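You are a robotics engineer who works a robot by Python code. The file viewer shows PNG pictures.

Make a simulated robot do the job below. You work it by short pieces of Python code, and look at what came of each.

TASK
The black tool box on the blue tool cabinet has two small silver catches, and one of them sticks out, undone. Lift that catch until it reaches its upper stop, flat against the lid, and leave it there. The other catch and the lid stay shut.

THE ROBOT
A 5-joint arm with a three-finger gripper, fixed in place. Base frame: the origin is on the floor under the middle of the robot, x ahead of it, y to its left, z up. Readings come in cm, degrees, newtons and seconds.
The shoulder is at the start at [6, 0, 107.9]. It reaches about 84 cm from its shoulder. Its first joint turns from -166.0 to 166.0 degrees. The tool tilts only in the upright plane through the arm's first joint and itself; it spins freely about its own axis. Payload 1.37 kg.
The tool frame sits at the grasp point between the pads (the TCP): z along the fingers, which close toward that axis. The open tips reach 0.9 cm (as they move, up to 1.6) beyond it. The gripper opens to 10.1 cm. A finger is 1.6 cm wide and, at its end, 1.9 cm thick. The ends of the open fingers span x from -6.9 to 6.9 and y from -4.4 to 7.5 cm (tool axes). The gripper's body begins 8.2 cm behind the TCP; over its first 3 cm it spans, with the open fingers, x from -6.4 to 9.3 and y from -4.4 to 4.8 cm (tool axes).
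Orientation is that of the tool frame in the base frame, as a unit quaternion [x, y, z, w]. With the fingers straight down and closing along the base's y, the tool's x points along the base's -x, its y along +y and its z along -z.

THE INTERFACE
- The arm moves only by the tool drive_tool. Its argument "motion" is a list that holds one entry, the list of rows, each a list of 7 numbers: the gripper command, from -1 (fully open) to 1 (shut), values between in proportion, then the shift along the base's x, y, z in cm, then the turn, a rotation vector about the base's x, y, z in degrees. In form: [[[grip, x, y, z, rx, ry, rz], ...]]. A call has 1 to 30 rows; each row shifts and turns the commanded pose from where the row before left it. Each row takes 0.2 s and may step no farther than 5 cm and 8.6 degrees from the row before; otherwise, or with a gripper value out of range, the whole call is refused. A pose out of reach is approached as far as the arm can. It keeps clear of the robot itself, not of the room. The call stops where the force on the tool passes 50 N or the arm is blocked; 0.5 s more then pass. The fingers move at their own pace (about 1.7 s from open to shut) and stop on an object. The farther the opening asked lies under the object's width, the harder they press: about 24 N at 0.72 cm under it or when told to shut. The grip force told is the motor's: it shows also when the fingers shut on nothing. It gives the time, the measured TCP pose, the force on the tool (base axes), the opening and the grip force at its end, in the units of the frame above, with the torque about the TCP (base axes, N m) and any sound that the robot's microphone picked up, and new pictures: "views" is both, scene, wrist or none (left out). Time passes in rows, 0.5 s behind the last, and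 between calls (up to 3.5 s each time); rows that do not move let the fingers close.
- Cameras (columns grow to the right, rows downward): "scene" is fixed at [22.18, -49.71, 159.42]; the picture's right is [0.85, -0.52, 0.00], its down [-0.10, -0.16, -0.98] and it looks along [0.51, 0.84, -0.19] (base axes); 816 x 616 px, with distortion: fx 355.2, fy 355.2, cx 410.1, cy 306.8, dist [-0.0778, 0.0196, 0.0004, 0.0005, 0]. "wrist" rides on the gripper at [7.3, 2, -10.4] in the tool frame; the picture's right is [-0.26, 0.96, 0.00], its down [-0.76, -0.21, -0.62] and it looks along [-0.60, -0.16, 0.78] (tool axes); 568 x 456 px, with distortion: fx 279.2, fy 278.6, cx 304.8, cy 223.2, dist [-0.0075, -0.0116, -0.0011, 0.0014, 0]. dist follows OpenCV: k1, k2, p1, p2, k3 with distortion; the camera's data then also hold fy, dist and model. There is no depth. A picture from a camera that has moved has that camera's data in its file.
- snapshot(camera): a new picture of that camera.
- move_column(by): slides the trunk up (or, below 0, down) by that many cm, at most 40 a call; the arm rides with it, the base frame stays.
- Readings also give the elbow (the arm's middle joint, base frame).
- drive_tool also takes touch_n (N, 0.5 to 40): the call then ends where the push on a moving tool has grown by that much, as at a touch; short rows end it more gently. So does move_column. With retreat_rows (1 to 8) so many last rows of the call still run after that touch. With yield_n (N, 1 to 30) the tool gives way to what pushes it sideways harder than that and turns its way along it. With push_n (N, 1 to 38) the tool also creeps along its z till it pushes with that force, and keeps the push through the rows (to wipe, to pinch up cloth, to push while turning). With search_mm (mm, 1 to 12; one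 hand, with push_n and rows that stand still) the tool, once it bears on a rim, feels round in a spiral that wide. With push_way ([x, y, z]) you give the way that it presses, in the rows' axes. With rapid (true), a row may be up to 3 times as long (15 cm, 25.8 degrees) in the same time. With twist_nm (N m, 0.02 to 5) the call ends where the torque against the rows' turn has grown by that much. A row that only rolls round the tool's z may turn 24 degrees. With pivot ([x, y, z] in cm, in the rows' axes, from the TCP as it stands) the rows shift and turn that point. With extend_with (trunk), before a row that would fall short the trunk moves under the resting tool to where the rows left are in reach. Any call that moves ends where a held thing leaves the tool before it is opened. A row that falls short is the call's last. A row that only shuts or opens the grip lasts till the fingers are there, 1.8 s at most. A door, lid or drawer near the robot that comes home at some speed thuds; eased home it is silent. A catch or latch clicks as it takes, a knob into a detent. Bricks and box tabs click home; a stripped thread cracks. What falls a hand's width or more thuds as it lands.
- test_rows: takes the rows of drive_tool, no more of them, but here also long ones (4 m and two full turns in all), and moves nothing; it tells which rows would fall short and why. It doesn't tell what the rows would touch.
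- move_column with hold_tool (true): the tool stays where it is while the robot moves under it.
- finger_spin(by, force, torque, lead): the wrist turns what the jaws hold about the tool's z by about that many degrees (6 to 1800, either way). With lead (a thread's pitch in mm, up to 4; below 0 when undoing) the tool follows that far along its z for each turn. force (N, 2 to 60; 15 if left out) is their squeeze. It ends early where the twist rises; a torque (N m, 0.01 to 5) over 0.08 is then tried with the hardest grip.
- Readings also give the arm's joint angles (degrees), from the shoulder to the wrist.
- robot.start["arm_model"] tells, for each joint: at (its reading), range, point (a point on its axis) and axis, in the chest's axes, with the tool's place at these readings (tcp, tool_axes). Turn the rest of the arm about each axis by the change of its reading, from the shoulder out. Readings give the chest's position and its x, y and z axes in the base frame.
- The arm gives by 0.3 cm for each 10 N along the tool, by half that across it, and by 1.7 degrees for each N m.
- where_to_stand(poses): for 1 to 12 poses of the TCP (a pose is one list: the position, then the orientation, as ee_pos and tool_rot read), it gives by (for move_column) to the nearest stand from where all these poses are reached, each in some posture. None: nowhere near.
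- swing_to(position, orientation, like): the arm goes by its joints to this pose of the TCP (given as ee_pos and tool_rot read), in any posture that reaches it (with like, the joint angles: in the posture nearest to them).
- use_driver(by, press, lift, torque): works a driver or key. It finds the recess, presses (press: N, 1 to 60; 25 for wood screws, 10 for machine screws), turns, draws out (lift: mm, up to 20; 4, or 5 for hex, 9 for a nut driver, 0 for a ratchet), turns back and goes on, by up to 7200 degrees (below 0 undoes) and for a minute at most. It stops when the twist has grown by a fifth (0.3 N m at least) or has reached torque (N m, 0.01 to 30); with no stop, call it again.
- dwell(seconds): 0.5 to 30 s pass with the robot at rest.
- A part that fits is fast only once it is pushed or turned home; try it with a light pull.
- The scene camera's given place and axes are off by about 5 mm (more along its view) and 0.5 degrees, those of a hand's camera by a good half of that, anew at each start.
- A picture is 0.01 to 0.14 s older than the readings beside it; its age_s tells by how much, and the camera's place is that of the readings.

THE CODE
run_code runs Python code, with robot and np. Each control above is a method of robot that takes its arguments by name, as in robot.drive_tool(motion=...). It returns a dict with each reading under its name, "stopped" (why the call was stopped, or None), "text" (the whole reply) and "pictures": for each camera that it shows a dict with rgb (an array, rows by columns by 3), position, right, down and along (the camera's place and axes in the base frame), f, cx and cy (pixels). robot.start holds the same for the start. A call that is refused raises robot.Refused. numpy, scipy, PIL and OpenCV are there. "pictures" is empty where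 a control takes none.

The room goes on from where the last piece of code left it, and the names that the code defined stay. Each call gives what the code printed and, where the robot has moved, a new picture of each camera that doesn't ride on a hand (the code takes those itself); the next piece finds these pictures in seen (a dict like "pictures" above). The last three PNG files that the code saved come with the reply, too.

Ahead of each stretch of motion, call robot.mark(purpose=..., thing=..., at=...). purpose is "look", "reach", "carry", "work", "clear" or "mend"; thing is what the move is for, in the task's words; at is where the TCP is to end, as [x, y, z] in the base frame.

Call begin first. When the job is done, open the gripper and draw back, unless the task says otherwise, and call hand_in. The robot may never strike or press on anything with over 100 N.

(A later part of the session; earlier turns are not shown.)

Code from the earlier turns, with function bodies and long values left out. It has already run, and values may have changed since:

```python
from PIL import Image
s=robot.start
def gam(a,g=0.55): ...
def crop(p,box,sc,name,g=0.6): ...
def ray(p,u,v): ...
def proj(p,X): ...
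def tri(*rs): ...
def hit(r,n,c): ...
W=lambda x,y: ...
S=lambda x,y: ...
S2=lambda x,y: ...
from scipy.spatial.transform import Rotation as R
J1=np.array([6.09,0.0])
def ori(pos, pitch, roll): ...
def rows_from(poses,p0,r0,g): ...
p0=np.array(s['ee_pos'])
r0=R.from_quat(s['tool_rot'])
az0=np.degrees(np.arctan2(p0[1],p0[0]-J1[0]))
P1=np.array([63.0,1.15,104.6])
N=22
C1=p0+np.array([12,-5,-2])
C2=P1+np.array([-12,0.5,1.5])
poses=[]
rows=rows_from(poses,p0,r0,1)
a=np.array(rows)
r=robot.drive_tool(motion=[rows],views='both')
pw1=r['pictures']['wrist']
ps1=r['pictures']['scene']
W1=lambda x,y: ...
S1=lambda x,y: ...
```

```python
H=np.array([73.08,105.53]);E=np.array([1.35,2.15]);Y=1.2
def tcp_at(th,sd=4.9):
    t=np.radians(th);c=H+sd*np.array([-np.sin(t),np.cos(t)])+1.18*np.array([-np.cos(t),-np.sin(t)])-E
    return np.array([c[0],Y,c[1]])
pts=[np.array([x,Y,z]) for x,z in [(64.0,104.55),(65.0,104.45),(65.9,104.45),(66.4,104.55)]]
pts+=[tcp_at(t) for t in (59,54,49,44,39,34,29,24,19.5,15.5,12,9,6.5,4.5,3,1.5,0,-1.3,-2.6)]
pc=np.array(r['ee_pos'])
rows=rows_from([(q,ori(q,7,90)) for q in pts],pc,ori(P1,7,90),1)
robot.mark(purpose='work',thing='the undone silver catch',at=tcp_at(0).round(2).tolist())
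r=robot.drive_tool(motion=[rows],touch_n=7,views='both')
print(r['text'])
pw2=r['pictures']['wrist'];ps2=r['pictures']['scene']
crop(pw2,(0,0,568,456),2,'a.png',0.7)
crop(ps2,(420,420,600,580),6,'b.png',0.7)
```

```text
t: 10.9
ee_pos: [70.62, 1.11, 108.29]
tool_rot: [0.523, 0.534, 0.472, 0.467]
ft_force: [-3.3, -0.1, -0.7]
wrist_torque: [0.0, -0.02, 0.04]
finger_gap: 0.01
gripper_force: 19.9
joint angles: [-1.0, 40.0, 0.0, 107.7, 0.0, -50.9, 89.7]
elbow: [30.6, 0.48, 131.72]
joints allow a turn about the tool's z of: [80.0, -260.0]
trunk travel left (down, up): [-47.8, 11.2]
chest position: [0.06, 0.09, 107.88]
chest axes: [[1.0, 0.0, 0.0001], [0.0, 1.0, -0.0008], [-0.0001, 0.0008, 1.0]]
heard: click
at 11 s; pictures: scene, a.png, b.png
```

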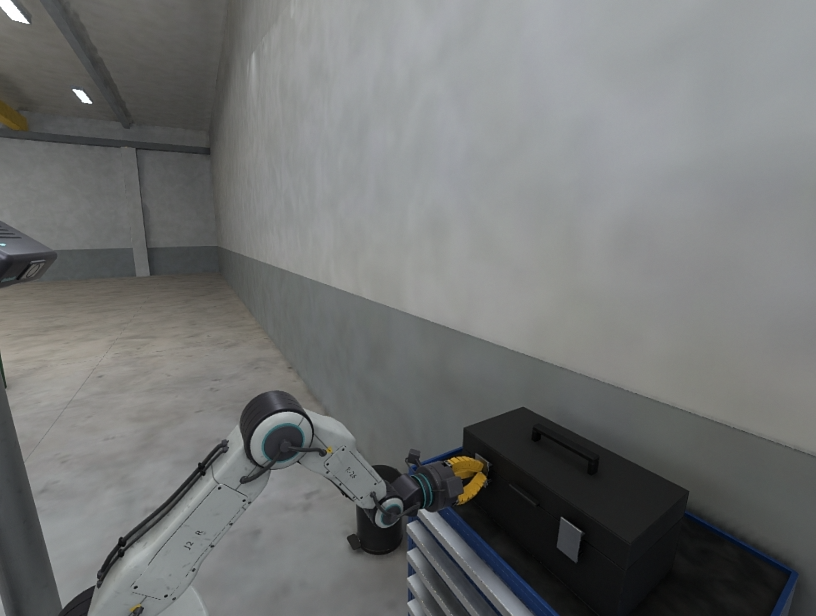

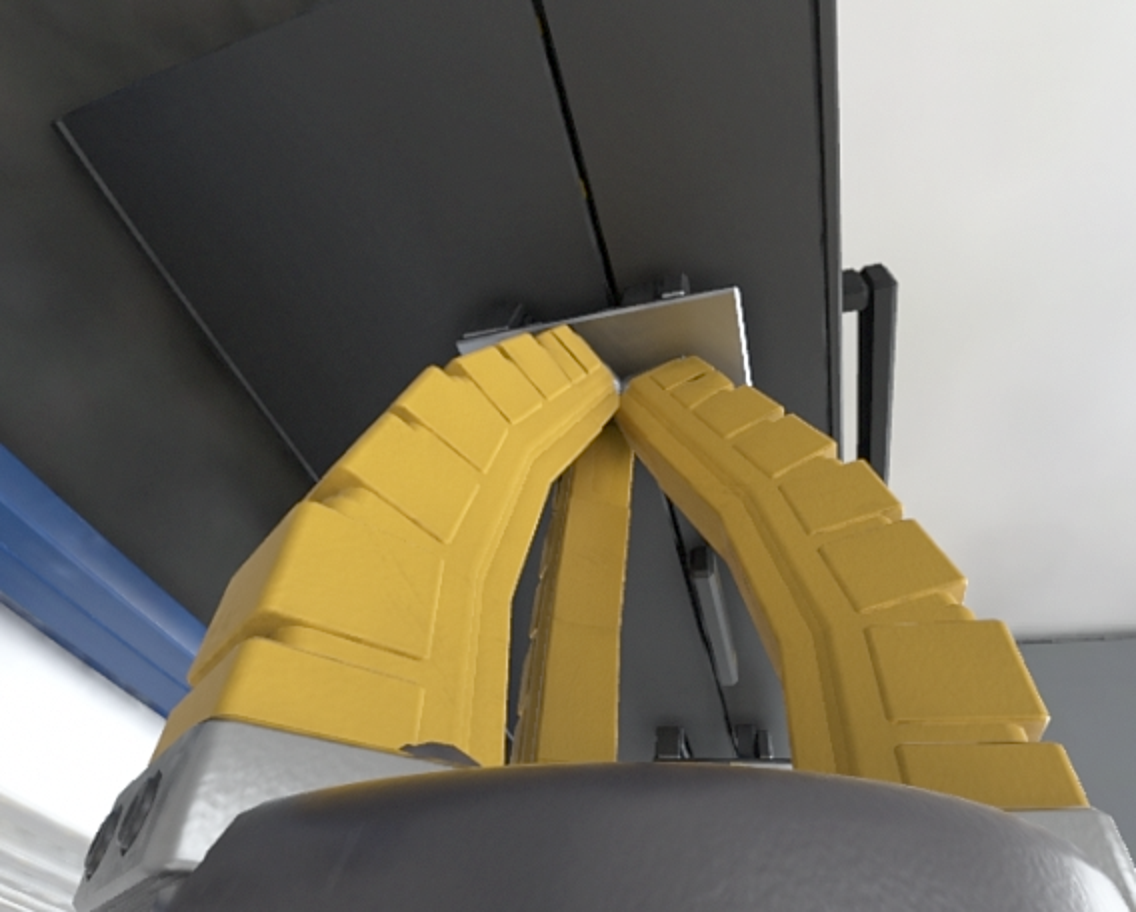

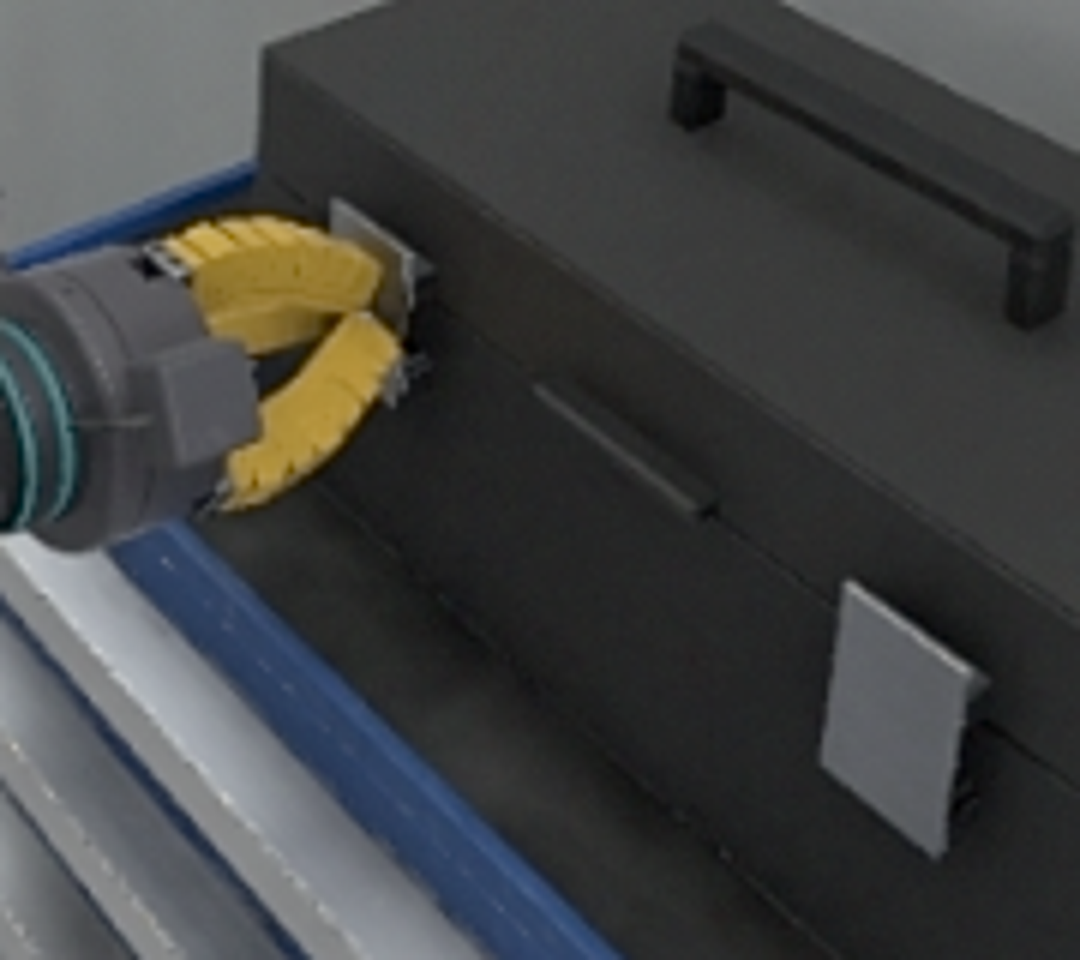

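```python
print(r['stopped'])
W2=lambda x,y: ray(pw2,x/2-.5,y/2-.5)
S3=lambda x,y: ray(ps2,420+x/6-.5,420+y/6-.5)
print('tipL',tri(W2(737,289),S3(334,200)))
for y in (3.15,3.3):
    a_=hit(W2(736,291),[0,1,0],y);b_=hit(W2(457,346),[0,1,0],y);print(a_,b_,np.degrees(np.arctan2(b_[0]-a_[0],a_[2]-b_[2])))
print('box corner',hit(W2(57,122),[0,0,1],96.3),hit(W1(325,51),[0,0,1],96.3))
pn=robot.snapshot(camera='scene');print(pn['text']);pn=pn['pictures']['scene']
d=np.clip(128+3*(pn['rgb'].astype(float)-ps1['rgb']),0,255).astype(np.uint8)
Image.fromarray(d).crop((380,380,816,616)).resize((1308,708),Image.BICUBIC).save('a.png')
pwn=robot.snapshot(camera='wrist')['pictures']['wrist']
crop(pwn,(215,120,395,220),7,'b.png',0.55)
crop(pwn,(300,340,420,400),10,'c.png',0.55)
```

```text
None
tipL (array([ 72.13,   3.33, 111.54]), [0.13, 0.13])
[ 72.2735994    3.15       111.40988958] [ 72.2475383    3.15       104.64446237] -0.2207079870470922
[ 71.93345629   3.3        111.41018292] [ 71.90815131   3.3        104.8410447 ] -0.2207079870470552
box corner [73.89213435 10.15774789 96.3       ] [73.5340117  10.13746332 96.3       ]
taken
at 11 s; pictures: a.png, b.png, c.png
```

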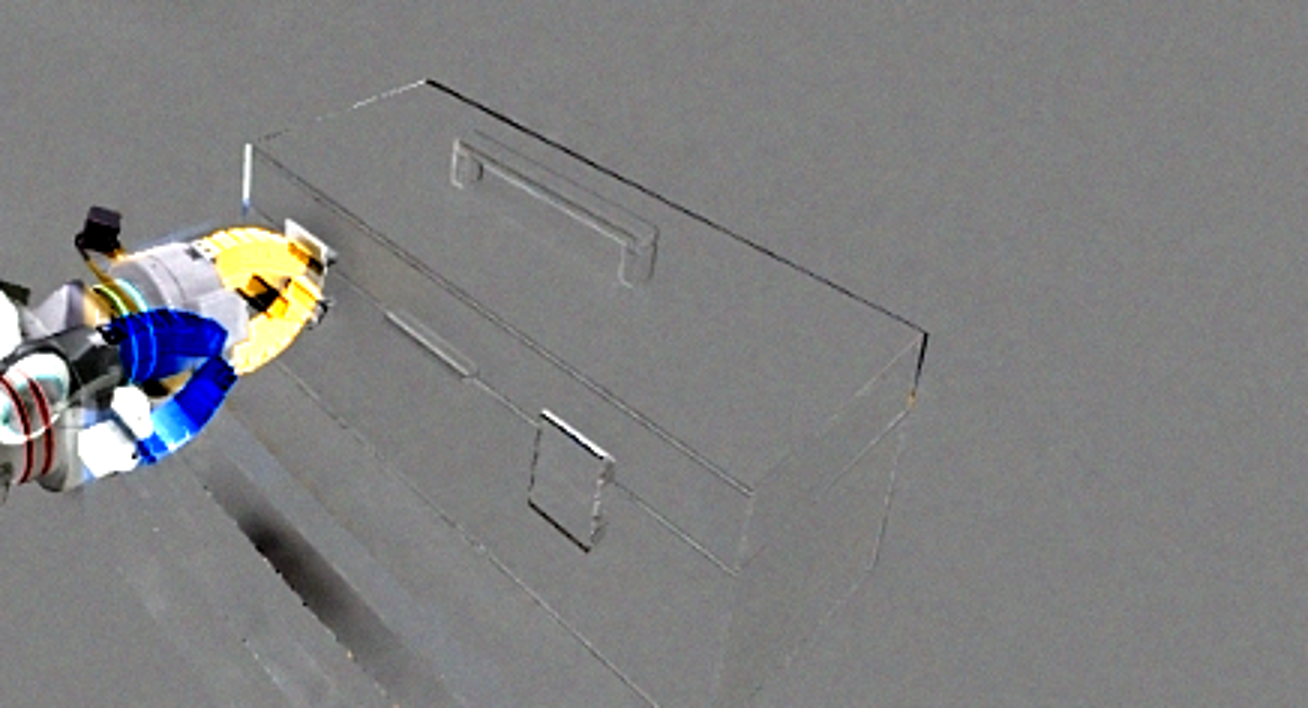

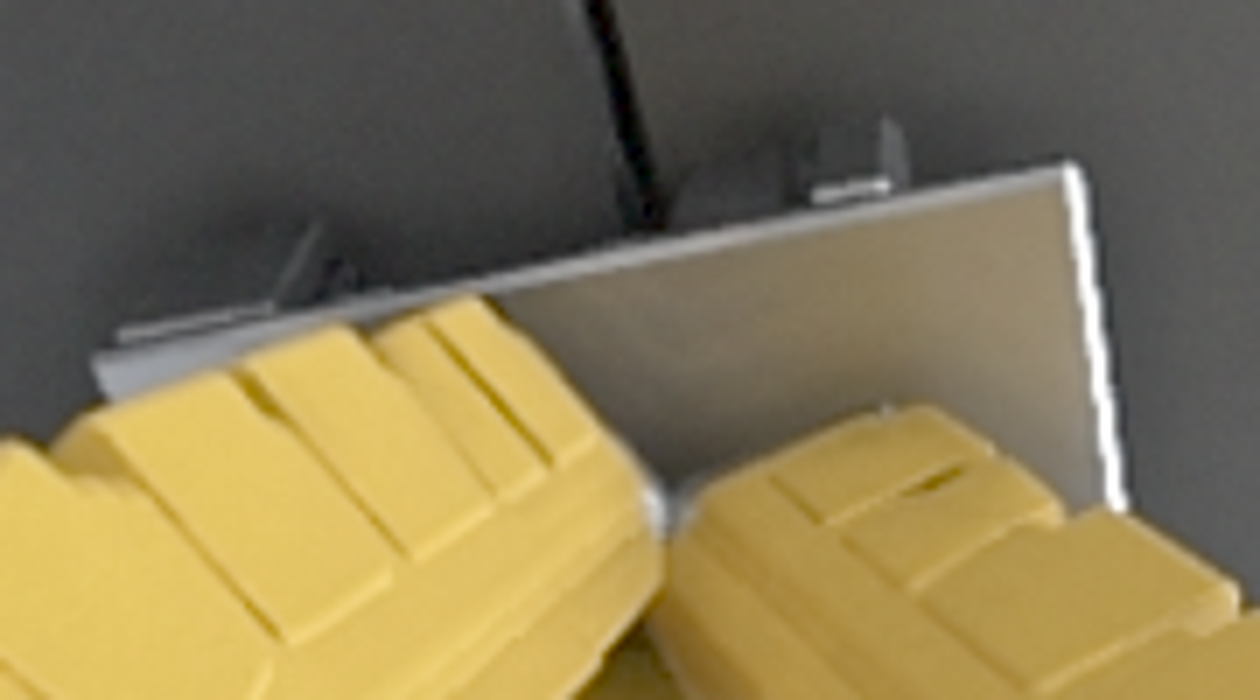

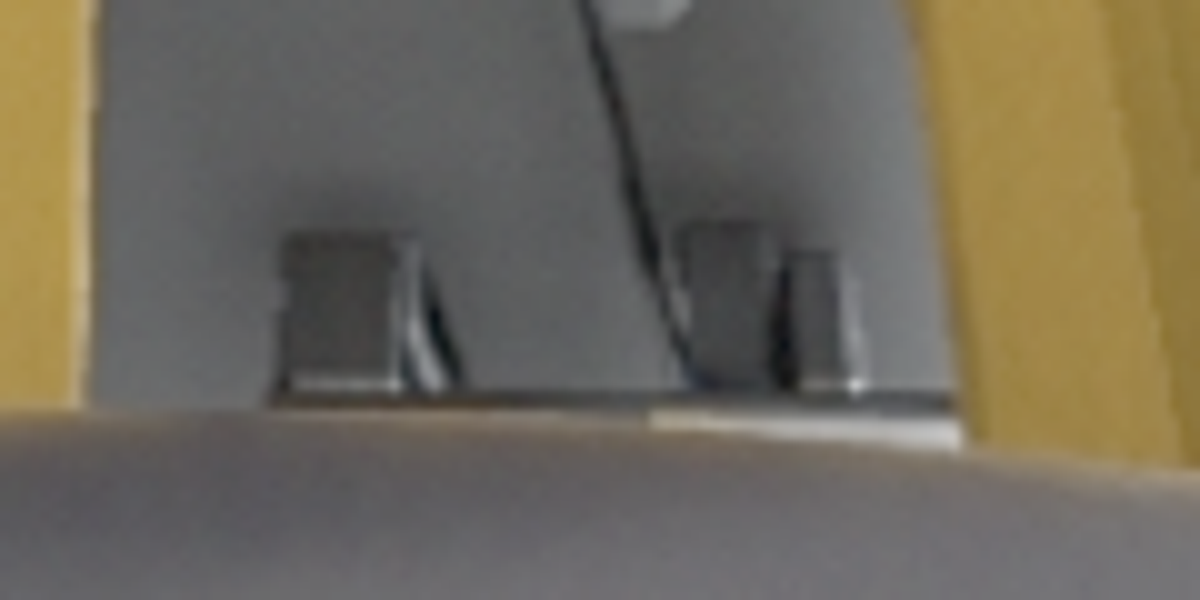

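```python
pc=np.array(r['ee_pos'])
ds=np.cumsum([0.4,0.8,1.3,1.7,1.9,1.9,1.7,1.4,1.0,0.7,0.4])
az=ori(pc,7,90).apply([0,0,1])
pts=[pc-az*d_ for d_ in ds]
rows=rows_from([(q,ori(q,7,90)) for q in pts],pc,ori(pc,7,90),[1,1,1]+[-1]*8)
robot.mark(purpose='clear',thing='the silver catch, now shut',at=pts[-1].round(2).tolist())
r=robot.drive_tool(motion=[rows],views='both')
print(r['text'])
pw3=robot.snapshot(camera='wrist')['pictures']['wrist'];ps3=robot.snapshot(camera='scene')['pictures']['scene']
crop(pw3,(0,0,568,456),2,'a.png',0.7)
crop(ps3,(420,420,600,580),6,'b.png',0.7)
```

```text
t: 13.5
ee_pos: [57.58, 0.96, 109.95]
tool_rot: [0.523, 0.534, 0.473, 0.467]
ft_force: [0.5, 0.0, 0.6]
wrist_torque: [-0.03, -0.03, 0.02]
finger_gap: 9.89
gripper_force: 0.1
joint angles: [-1.0, 25.2, 0.0, 138.4, 0.0, -67.1, 89.8]
elbow: [23.69, 0.43, 136.96]
joints allow a turn about the tool's z of: [80.0, -260.0]
trunk travel left (down, up): [-47.8, 11.2]
chest position: [0.05, 0.08, 107.88]
chest axes: [[1.0, 0.0, 0.0002], [0.0, 1.0, -0.0007], [-0.0002, 0.0007, 1.0]]
at 14 s; pictures: scene, a.png, b.png
```

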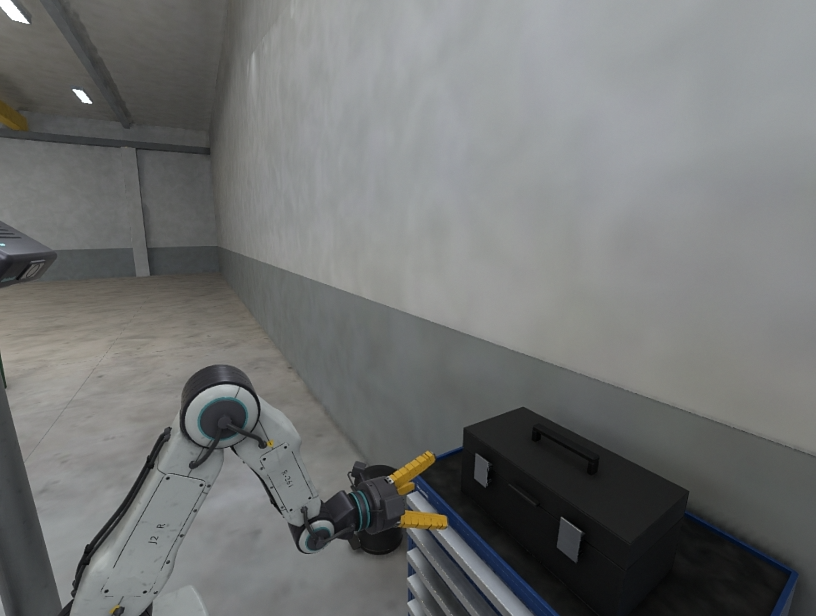

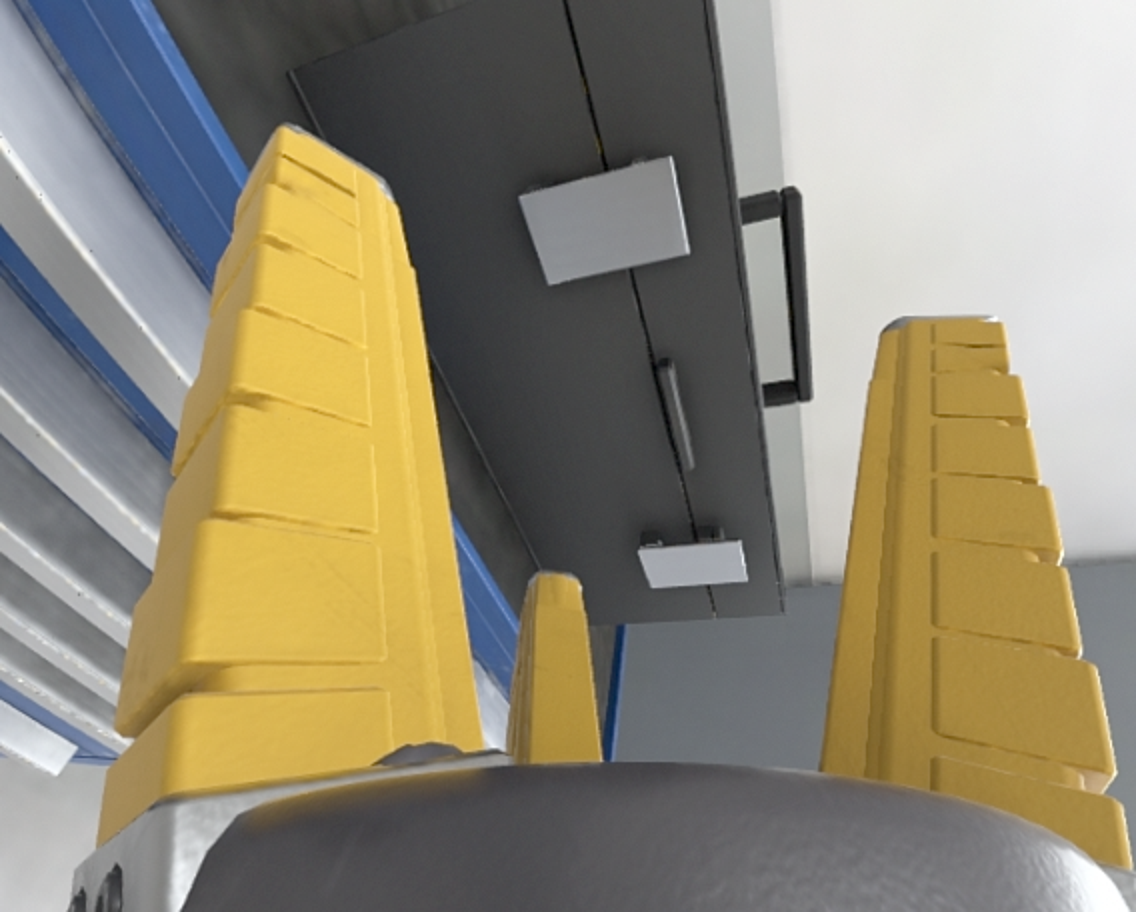

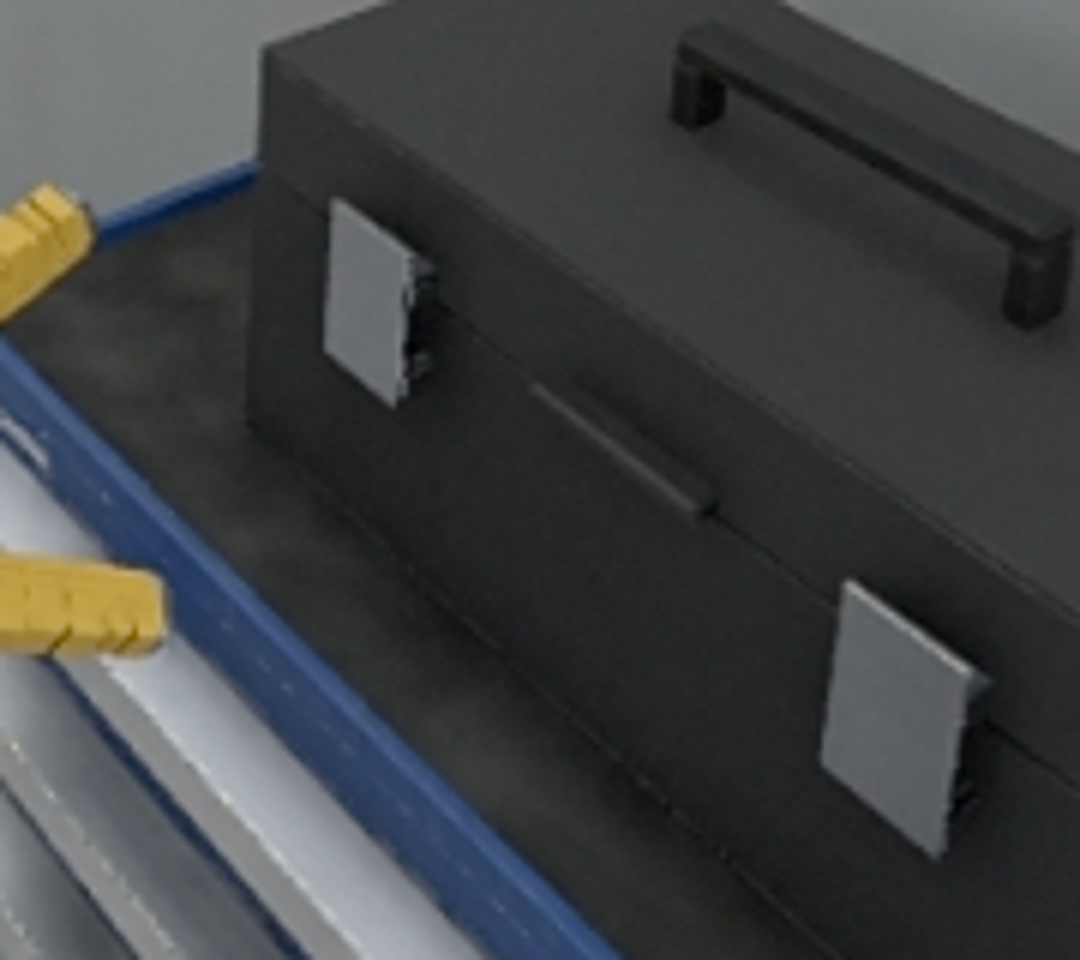

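```python
W3=lambda x,y: ray(pw3,x/2-.5,y/2-.5)
S4=lambda x,y: ray(ps3,420+x/6-.5,420+y/6-.5)
for n,w_,s_ in [('TL',(671,157),(334,200)),('TR',(689,253),(410,255)),('BL',(519,197),(324,350)),('BR',(549,285),(394,408)),
               ('oTL',(741,541),(847,581)),('oTR',(748,580),(972,673)),('oBL',(638,548),(820,763)),('oBR',(651,588),(938,859))]:
    print(n,tri(W3(*w_),S4(*s_)))
```

```text
TL (array([ 72.27,   3.49, 111.46]), [0.08, 0.08])
TR (array([ 72.35,  -0.53, 111.45]), [0.04, 0.04])
BL (array([ 72.16,   3.52, 104.88]), [0.08, 0.08])
BR (array([ 72.08,  -0.46, 104.92]), [0.09, 0.09])
oTL (array([ 72.09, -19.26, 111.46]), [0.03, 0.03])
oTR (array([ 72.15, -23.33, 111.42]), [0.01, 0.01])
oBL (array([ 72.13, -19.14, 104.73]), [0.0, 0.0])
oBR (array([ 72.03, -23.23, 104.76]), [0.06, 0.06])
at 14 s; pictures: none, as the robot has not moved
```

Request:
hand_in()

```text
Handed in.
```

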